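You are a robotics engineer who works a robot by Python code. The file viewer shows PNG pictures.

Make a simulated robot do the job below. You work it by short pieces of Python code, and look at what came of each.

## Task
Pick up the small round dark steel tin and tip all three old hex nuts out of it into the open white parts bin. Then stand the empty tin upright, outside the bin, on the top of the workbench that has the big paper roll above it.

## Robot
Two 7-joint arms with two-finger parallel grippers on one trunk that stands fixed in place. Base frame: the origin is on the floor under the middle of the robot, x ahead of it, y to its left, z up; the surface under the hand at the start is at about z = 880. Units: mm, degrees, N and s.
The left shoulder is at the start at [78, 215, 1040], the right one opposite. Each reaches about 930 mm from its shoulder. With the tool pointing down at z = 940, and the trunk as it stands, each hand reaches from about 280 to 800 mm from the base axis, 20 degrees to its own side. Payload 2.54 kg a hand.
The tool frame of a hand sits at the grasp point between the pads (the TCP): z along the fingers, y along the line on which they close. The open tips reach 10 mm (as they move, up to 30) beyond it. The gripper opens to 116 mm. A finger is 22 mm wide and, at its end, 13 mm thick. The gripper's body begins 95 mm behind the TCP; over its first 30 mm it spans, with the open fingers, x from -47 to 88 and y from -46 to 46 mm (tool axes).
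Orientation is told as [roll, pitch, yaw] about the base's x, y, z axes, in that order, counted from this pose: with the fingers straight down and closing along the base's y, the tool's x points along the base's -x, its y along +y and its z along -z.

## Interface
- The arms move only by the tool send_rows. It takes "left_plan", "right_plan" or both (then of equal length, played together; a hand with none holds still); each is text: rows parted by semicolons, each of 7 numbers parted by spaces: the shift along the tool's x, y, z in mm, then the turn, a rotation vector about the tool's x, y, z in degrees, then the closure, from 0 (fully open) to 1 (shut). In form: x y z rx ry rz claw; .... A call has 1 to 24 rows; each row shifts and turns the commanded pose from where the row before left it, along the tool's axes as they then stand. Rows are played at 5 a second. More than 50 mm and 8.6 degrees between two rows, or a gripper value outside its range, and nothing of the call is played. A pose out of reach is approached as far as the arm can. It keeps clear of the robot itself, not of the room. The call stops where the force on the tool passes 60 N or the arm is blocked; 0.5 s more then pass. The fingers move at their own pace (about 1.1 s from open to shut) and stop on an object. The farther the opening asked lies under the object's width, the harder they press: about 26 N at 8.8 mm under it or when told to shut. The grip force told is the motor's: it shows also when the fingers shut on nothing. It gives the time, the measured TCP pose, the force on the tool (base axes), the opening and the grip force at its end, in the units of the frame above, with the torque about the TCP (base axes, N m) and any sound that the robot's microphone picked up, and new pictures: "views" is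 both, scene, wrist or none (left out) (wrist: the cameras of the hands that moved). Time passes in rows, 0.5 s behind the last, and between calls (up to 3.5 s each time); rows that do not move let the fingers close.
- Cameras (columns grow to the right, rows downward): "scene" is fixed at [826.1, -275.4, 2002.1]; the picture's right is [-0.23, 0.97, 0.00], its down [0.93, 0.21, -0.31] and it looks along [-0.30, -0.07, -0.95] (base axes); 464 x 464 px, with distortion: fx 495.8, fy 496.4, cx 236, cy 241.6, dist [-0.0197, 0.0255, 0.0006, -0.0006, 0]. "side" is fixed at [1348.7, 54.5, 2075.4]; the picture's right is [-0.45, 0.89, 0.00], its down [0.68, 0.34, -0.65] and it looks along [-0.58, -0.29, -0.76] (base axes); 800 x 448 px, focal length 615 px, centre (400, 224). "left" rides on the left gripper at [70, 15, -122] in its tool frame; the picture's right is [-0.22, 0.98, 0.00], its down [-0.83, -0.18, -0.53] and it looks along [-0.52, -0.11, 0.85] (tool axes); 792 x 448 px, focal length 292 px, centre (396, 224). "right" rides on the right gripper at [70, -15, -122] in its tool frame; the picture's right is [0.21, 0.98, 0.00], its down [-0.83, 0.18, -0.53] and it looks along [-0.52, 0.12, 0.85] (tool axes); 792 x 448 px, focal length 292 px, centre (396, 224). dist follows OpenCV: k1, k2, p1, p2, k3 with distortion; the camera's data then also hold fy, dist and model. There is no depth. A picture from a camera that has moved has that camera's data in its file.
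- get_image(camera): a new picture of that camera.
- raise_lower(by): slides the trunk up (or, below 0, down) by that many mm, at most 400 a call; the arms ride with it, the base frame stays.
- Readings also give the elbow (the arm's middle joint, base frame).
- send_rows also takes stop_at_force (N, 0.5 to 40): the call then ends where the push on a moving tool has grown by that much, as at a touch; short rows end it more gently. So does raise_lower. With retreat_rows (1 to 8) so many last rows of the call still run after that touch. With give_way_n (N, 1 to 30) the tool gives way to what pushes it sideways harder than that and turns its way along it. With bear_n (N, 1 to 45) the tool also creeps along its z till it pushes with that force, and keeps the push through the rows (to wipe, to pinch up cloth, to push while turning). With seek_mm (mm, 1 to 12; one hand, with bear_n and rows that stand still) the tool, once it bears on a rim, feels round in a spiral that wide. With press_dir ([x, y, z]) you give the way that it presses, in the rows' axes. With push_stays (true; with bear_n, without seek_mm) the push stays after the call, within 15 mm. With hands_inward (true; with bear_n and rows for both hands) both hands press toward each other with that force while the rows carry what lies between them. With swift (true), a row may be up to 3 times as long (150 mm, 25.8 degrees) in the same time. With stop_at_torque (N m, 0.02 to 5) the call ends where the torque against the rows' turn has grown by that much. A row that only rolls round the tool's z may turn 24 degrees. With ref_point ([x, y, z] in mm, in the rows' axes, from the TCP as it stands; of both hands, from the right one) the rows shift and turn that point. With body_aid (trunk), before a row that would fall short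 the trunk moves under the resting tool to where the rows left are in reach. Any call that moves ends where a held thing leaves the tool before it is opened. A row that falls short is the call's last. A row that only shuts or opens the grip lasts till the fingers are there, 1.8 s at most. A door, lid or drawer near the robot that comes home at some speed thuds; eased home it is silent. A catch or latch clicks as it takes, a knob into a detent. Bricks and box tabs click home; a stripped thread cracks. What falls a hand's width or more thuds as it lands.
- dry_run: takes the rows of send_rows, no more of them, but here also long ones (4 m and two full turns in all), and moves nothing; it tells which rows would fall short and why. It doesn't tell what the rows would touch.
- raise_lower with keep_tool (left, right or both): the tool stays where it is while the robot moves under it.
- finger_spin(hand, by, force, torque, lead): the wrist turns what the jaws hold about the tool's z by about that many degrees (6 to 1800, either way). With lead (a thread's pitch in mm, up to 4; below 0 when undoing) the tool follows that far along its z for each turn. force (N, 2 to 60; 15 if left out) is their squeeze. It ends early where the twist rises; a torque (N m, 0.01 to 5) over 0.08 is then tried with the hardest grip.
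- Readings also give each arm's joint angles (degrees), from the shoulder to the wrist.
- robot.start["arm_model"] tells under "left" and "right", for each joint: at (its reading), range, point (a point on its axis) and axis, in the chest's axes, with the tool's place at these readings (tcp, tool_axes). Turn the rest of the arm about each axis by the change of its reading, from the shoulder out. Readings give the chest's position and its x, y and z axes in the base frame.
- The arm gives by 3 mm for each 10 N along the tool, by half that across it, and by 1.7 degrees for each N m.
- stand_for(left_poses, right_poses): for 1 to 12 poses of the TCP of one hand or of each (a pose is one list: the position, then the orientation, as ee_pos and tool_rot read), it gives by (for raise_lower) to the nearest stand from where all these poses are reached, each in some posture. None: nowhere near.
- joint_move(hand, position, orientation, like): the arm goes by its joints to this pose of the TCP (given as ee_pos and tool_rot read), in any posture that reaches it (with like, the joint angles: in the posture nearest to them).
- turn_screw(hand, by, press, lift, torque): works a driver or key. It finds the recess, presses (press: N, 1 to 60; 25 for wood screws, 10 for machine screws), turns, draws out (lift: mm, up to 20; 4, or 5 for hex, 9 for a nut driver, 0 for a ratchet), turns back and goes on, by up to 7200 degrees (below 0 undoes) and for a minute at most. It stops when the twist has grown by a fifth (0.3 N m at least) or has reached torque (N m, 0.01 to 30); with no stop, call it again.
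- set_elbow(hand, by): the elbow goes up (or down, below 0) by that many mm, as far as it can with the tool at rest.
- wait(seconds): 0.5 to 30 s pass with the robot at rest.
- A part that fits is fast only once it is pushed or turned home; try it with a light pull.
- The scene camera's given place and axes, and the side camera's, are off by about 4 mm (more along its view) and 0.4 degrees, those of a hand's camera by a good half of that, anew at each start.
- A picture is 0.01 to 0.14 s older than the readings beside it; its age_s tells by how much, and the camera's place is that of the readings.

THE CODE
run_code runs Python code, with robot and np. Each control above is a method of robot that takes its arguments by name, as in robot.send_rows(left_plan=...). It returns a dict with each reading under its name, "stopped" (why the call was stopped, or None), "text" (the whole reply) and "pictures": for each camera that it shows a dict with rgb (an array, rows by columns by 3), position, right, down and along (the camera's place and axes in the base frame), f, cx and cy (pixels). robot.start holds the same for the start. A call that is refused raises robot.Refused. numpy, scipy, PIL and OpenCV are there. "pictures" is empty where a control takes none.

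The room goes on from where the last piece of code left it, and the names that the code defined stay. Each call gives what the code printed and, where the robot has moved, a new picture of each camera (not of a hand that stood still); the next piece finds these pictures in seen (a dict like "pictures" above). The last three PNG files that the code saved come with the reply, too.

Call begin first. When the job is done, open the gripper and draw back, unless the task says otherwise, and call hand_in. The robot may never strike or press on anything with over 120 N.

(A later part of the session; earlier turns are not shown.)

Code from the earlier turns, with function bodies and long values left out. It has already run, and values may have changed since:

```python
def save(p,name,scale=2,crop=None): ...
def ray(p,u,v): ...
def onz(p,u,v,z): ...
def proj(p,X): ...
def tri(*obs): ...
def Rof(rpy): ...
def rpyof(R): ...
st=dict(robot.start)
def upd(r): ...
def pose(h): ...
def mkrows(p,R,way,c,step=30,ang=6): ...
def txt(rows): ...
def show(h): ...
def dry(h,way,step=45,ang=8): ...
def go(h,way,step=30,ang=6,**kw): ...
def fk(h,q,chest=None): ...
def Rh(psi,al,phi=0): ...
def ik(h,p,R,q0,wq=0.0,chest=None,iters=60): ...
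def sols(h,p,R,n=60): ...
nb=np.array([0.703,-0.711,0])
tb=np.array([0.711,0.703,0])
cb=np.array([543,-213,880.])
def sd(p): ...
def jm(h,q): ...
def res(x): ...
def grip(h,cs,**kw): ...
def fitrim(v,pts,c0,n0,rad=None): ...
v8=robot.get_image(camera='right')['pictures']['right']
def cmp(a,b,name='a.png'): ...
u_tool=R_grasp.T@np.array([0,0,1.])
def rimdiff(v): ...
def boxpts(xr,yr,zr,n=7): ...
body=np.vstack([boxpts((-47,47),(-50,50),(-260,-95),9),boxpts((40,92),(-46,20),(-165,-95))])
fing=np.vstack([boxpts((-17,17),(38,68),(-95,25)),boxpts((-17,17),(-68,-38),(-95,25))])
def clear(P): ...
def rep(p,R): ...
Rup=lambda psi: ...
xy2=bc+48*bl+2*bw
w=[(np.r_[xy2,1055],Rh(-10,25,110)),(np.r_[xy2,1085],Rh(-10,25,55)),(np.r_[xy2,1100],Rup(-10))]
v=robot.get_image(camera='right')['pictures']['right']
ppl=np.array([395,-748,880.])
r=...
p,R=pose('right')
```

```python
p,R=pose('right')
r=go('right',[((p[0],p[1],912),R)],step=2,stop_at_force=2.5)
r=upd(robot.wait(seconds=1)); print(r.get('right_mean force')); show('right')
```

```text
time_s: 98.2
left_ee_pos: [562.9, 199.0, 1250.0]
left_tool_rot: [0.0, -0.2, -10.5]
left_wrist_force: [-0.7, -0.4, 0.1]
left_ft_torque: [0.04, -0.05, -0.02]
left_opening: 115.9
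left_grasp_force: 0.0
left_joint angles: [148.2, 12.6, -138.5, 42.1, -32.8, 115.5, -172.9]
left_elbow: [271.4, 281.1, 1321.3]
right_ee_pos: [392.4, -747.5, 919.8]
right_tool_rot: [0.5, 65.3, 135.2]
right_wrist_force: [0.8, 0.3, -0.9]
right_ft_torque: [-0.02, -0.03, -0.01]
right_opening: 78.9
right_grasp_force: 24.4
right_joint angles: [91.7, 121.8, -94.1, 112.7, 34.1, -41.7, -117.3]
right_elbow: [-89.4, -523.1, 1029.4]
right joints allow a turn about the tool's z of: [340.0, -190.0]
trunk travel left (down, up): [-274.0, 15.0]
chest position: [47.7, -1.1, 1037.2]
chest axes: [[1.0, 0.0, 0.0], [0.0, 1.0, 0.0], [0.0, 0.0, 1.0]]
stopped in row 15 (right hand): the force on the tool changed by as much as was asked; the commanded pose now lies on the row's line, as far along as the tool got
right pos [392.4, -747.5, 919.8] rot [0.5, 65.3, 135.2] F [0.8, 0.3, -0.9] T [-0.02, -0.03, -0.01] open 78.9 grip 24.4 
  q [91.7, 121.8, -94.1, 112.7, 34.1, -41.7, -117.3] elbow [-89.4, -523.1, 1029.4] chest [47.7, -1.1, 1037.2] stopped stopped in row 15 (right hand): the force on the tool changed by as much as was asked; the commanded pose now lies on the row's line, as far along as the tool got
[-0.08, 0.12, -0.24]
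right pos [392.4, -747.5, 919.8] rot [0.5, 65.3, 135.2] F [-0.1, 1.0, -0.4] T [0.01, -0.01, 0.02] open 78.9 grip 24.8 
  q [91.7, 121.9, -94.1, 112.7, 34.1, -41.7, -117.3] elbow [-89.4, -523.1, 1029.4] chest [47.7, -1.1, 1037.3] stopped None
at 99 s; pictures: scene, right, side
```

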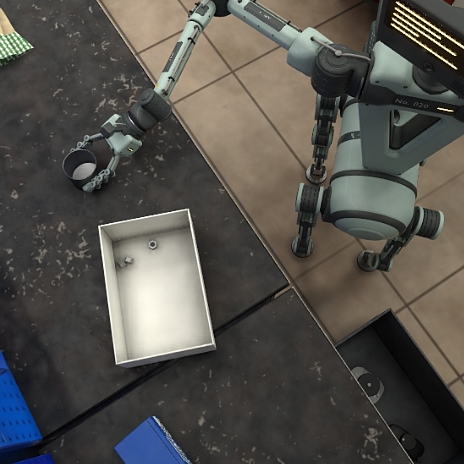

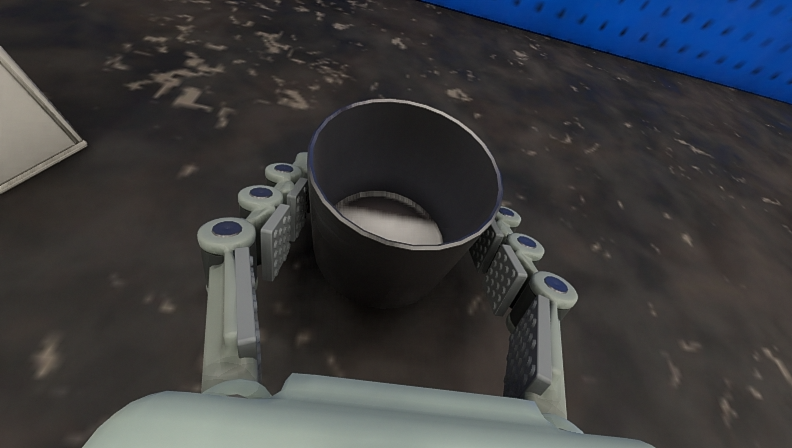

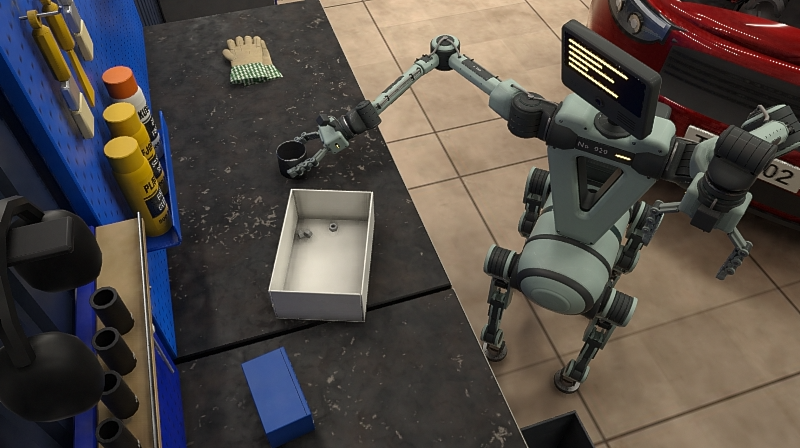

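```python
r=grip('right',[0.4,0.3,0.22,0.15,0.05,0,0,0,0])
if st['right_opening']>110:
    p,R=pose('right')
    w=[(p-45*R[:,2]+[0,0,25],R),(p-70*R[:,2]+[0,0,170],R)]
    r=dry('right',w)
    if 'every row' in r['text']:
        r=go('right',w,step=12)
    r=upd(robot.wait(seconds=2))
    sc=robot.get_image(camera='scene')['pictures']['scene']; sdp=robot.get_image(camera='side')['pictures']['side']
    save(sc,'a.png',4.5,(30,120,240,380)); save(sdp,'b.png',4.5,(210,100,420,335))
```

```text
right pos [392.4, -747.5, 920.0] rot [0.5, 65.3, 135.2] F [-0.2, 0.2, -0.4] T [0.03, 0.0, 0.0] open 115.7 grip 0.0 
  q [91.7, 121.9, -94.1, 112.7, 34.1, -41.7, -117.3] elbow [-89.4, -523.1, 1029.4] chest [47.7, -1.1, 1037.3] stopped None
every row is in reach
right pos [349.3, -705.7, 1118.1] rot [0.4, 65.3, 135.2] F [-0.8, 0.8, -0.3] T [0.01, 0.03, 0.0] open 115.7 grip 0.0 
  q [84.4, 124.4, -55.5, 115.8, 65.0, -64.0, -138.3] elbow [-105.8, -514.2, 1066.1] chest [47.7, -1.0, 1037.5] stopped None
at 108 s; pictures: scene, right, side, a.png, b.png
```

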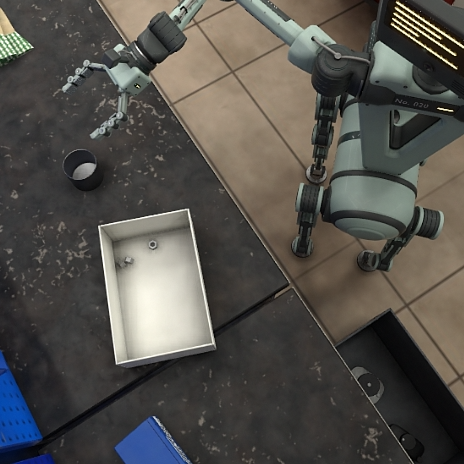

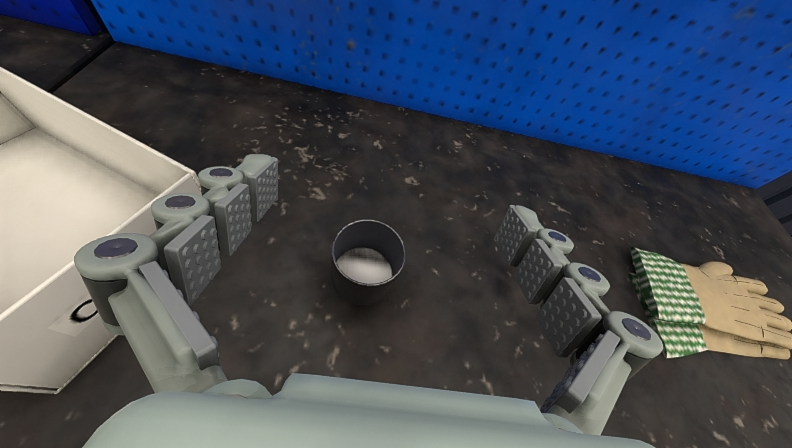

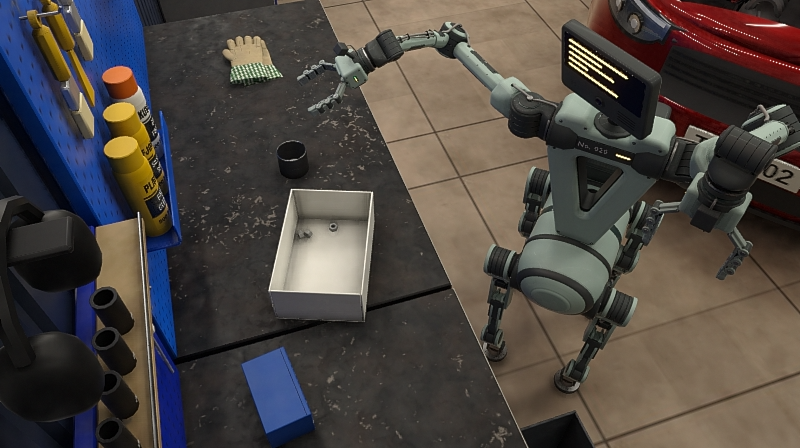

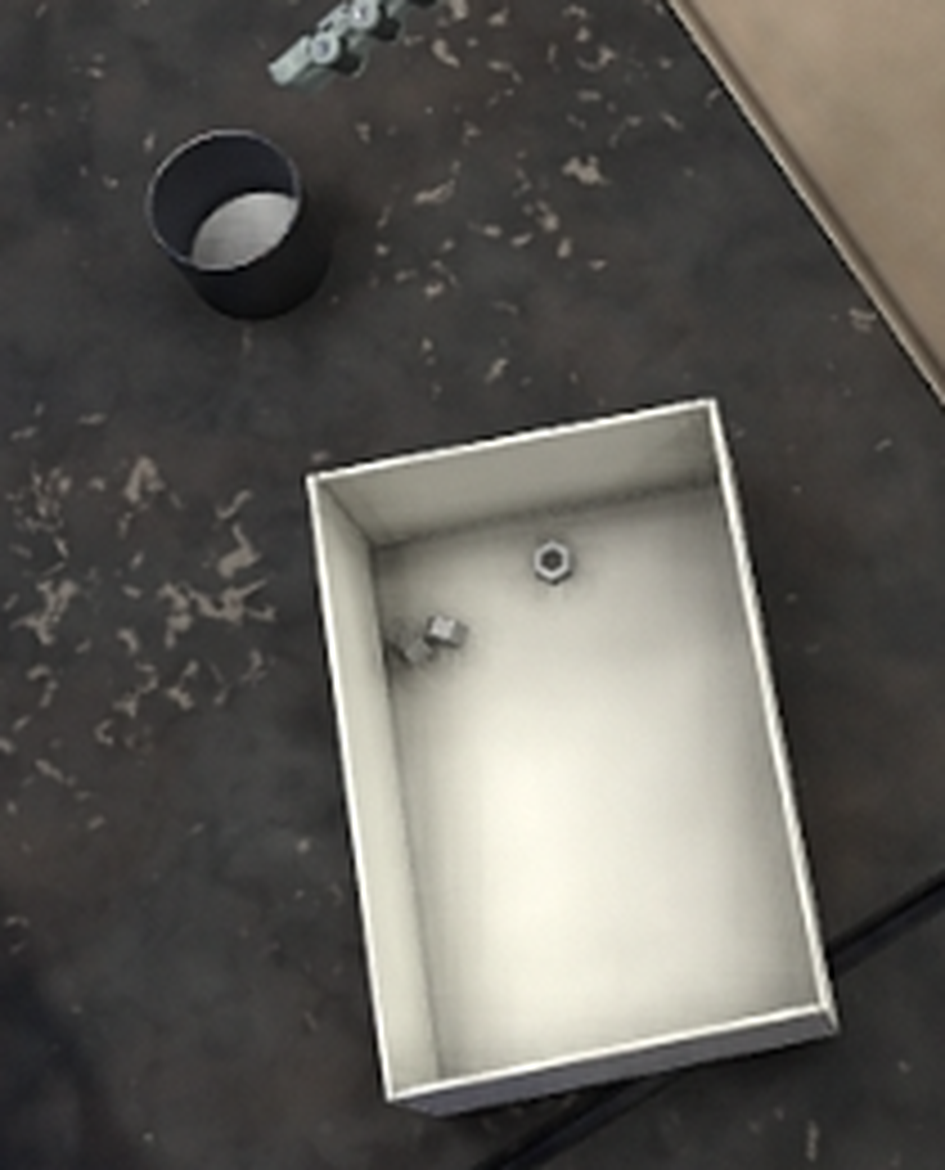

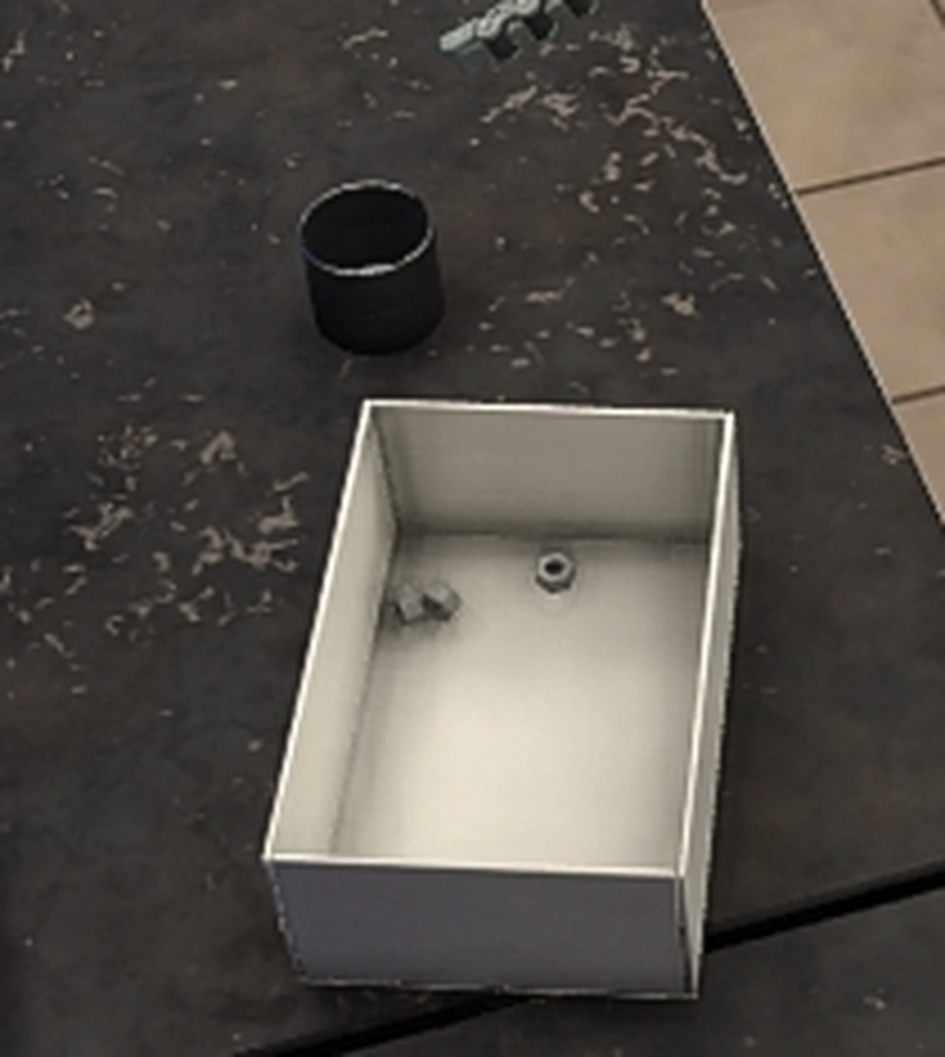

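Request:
hand_in()

```text
Handed in.
```

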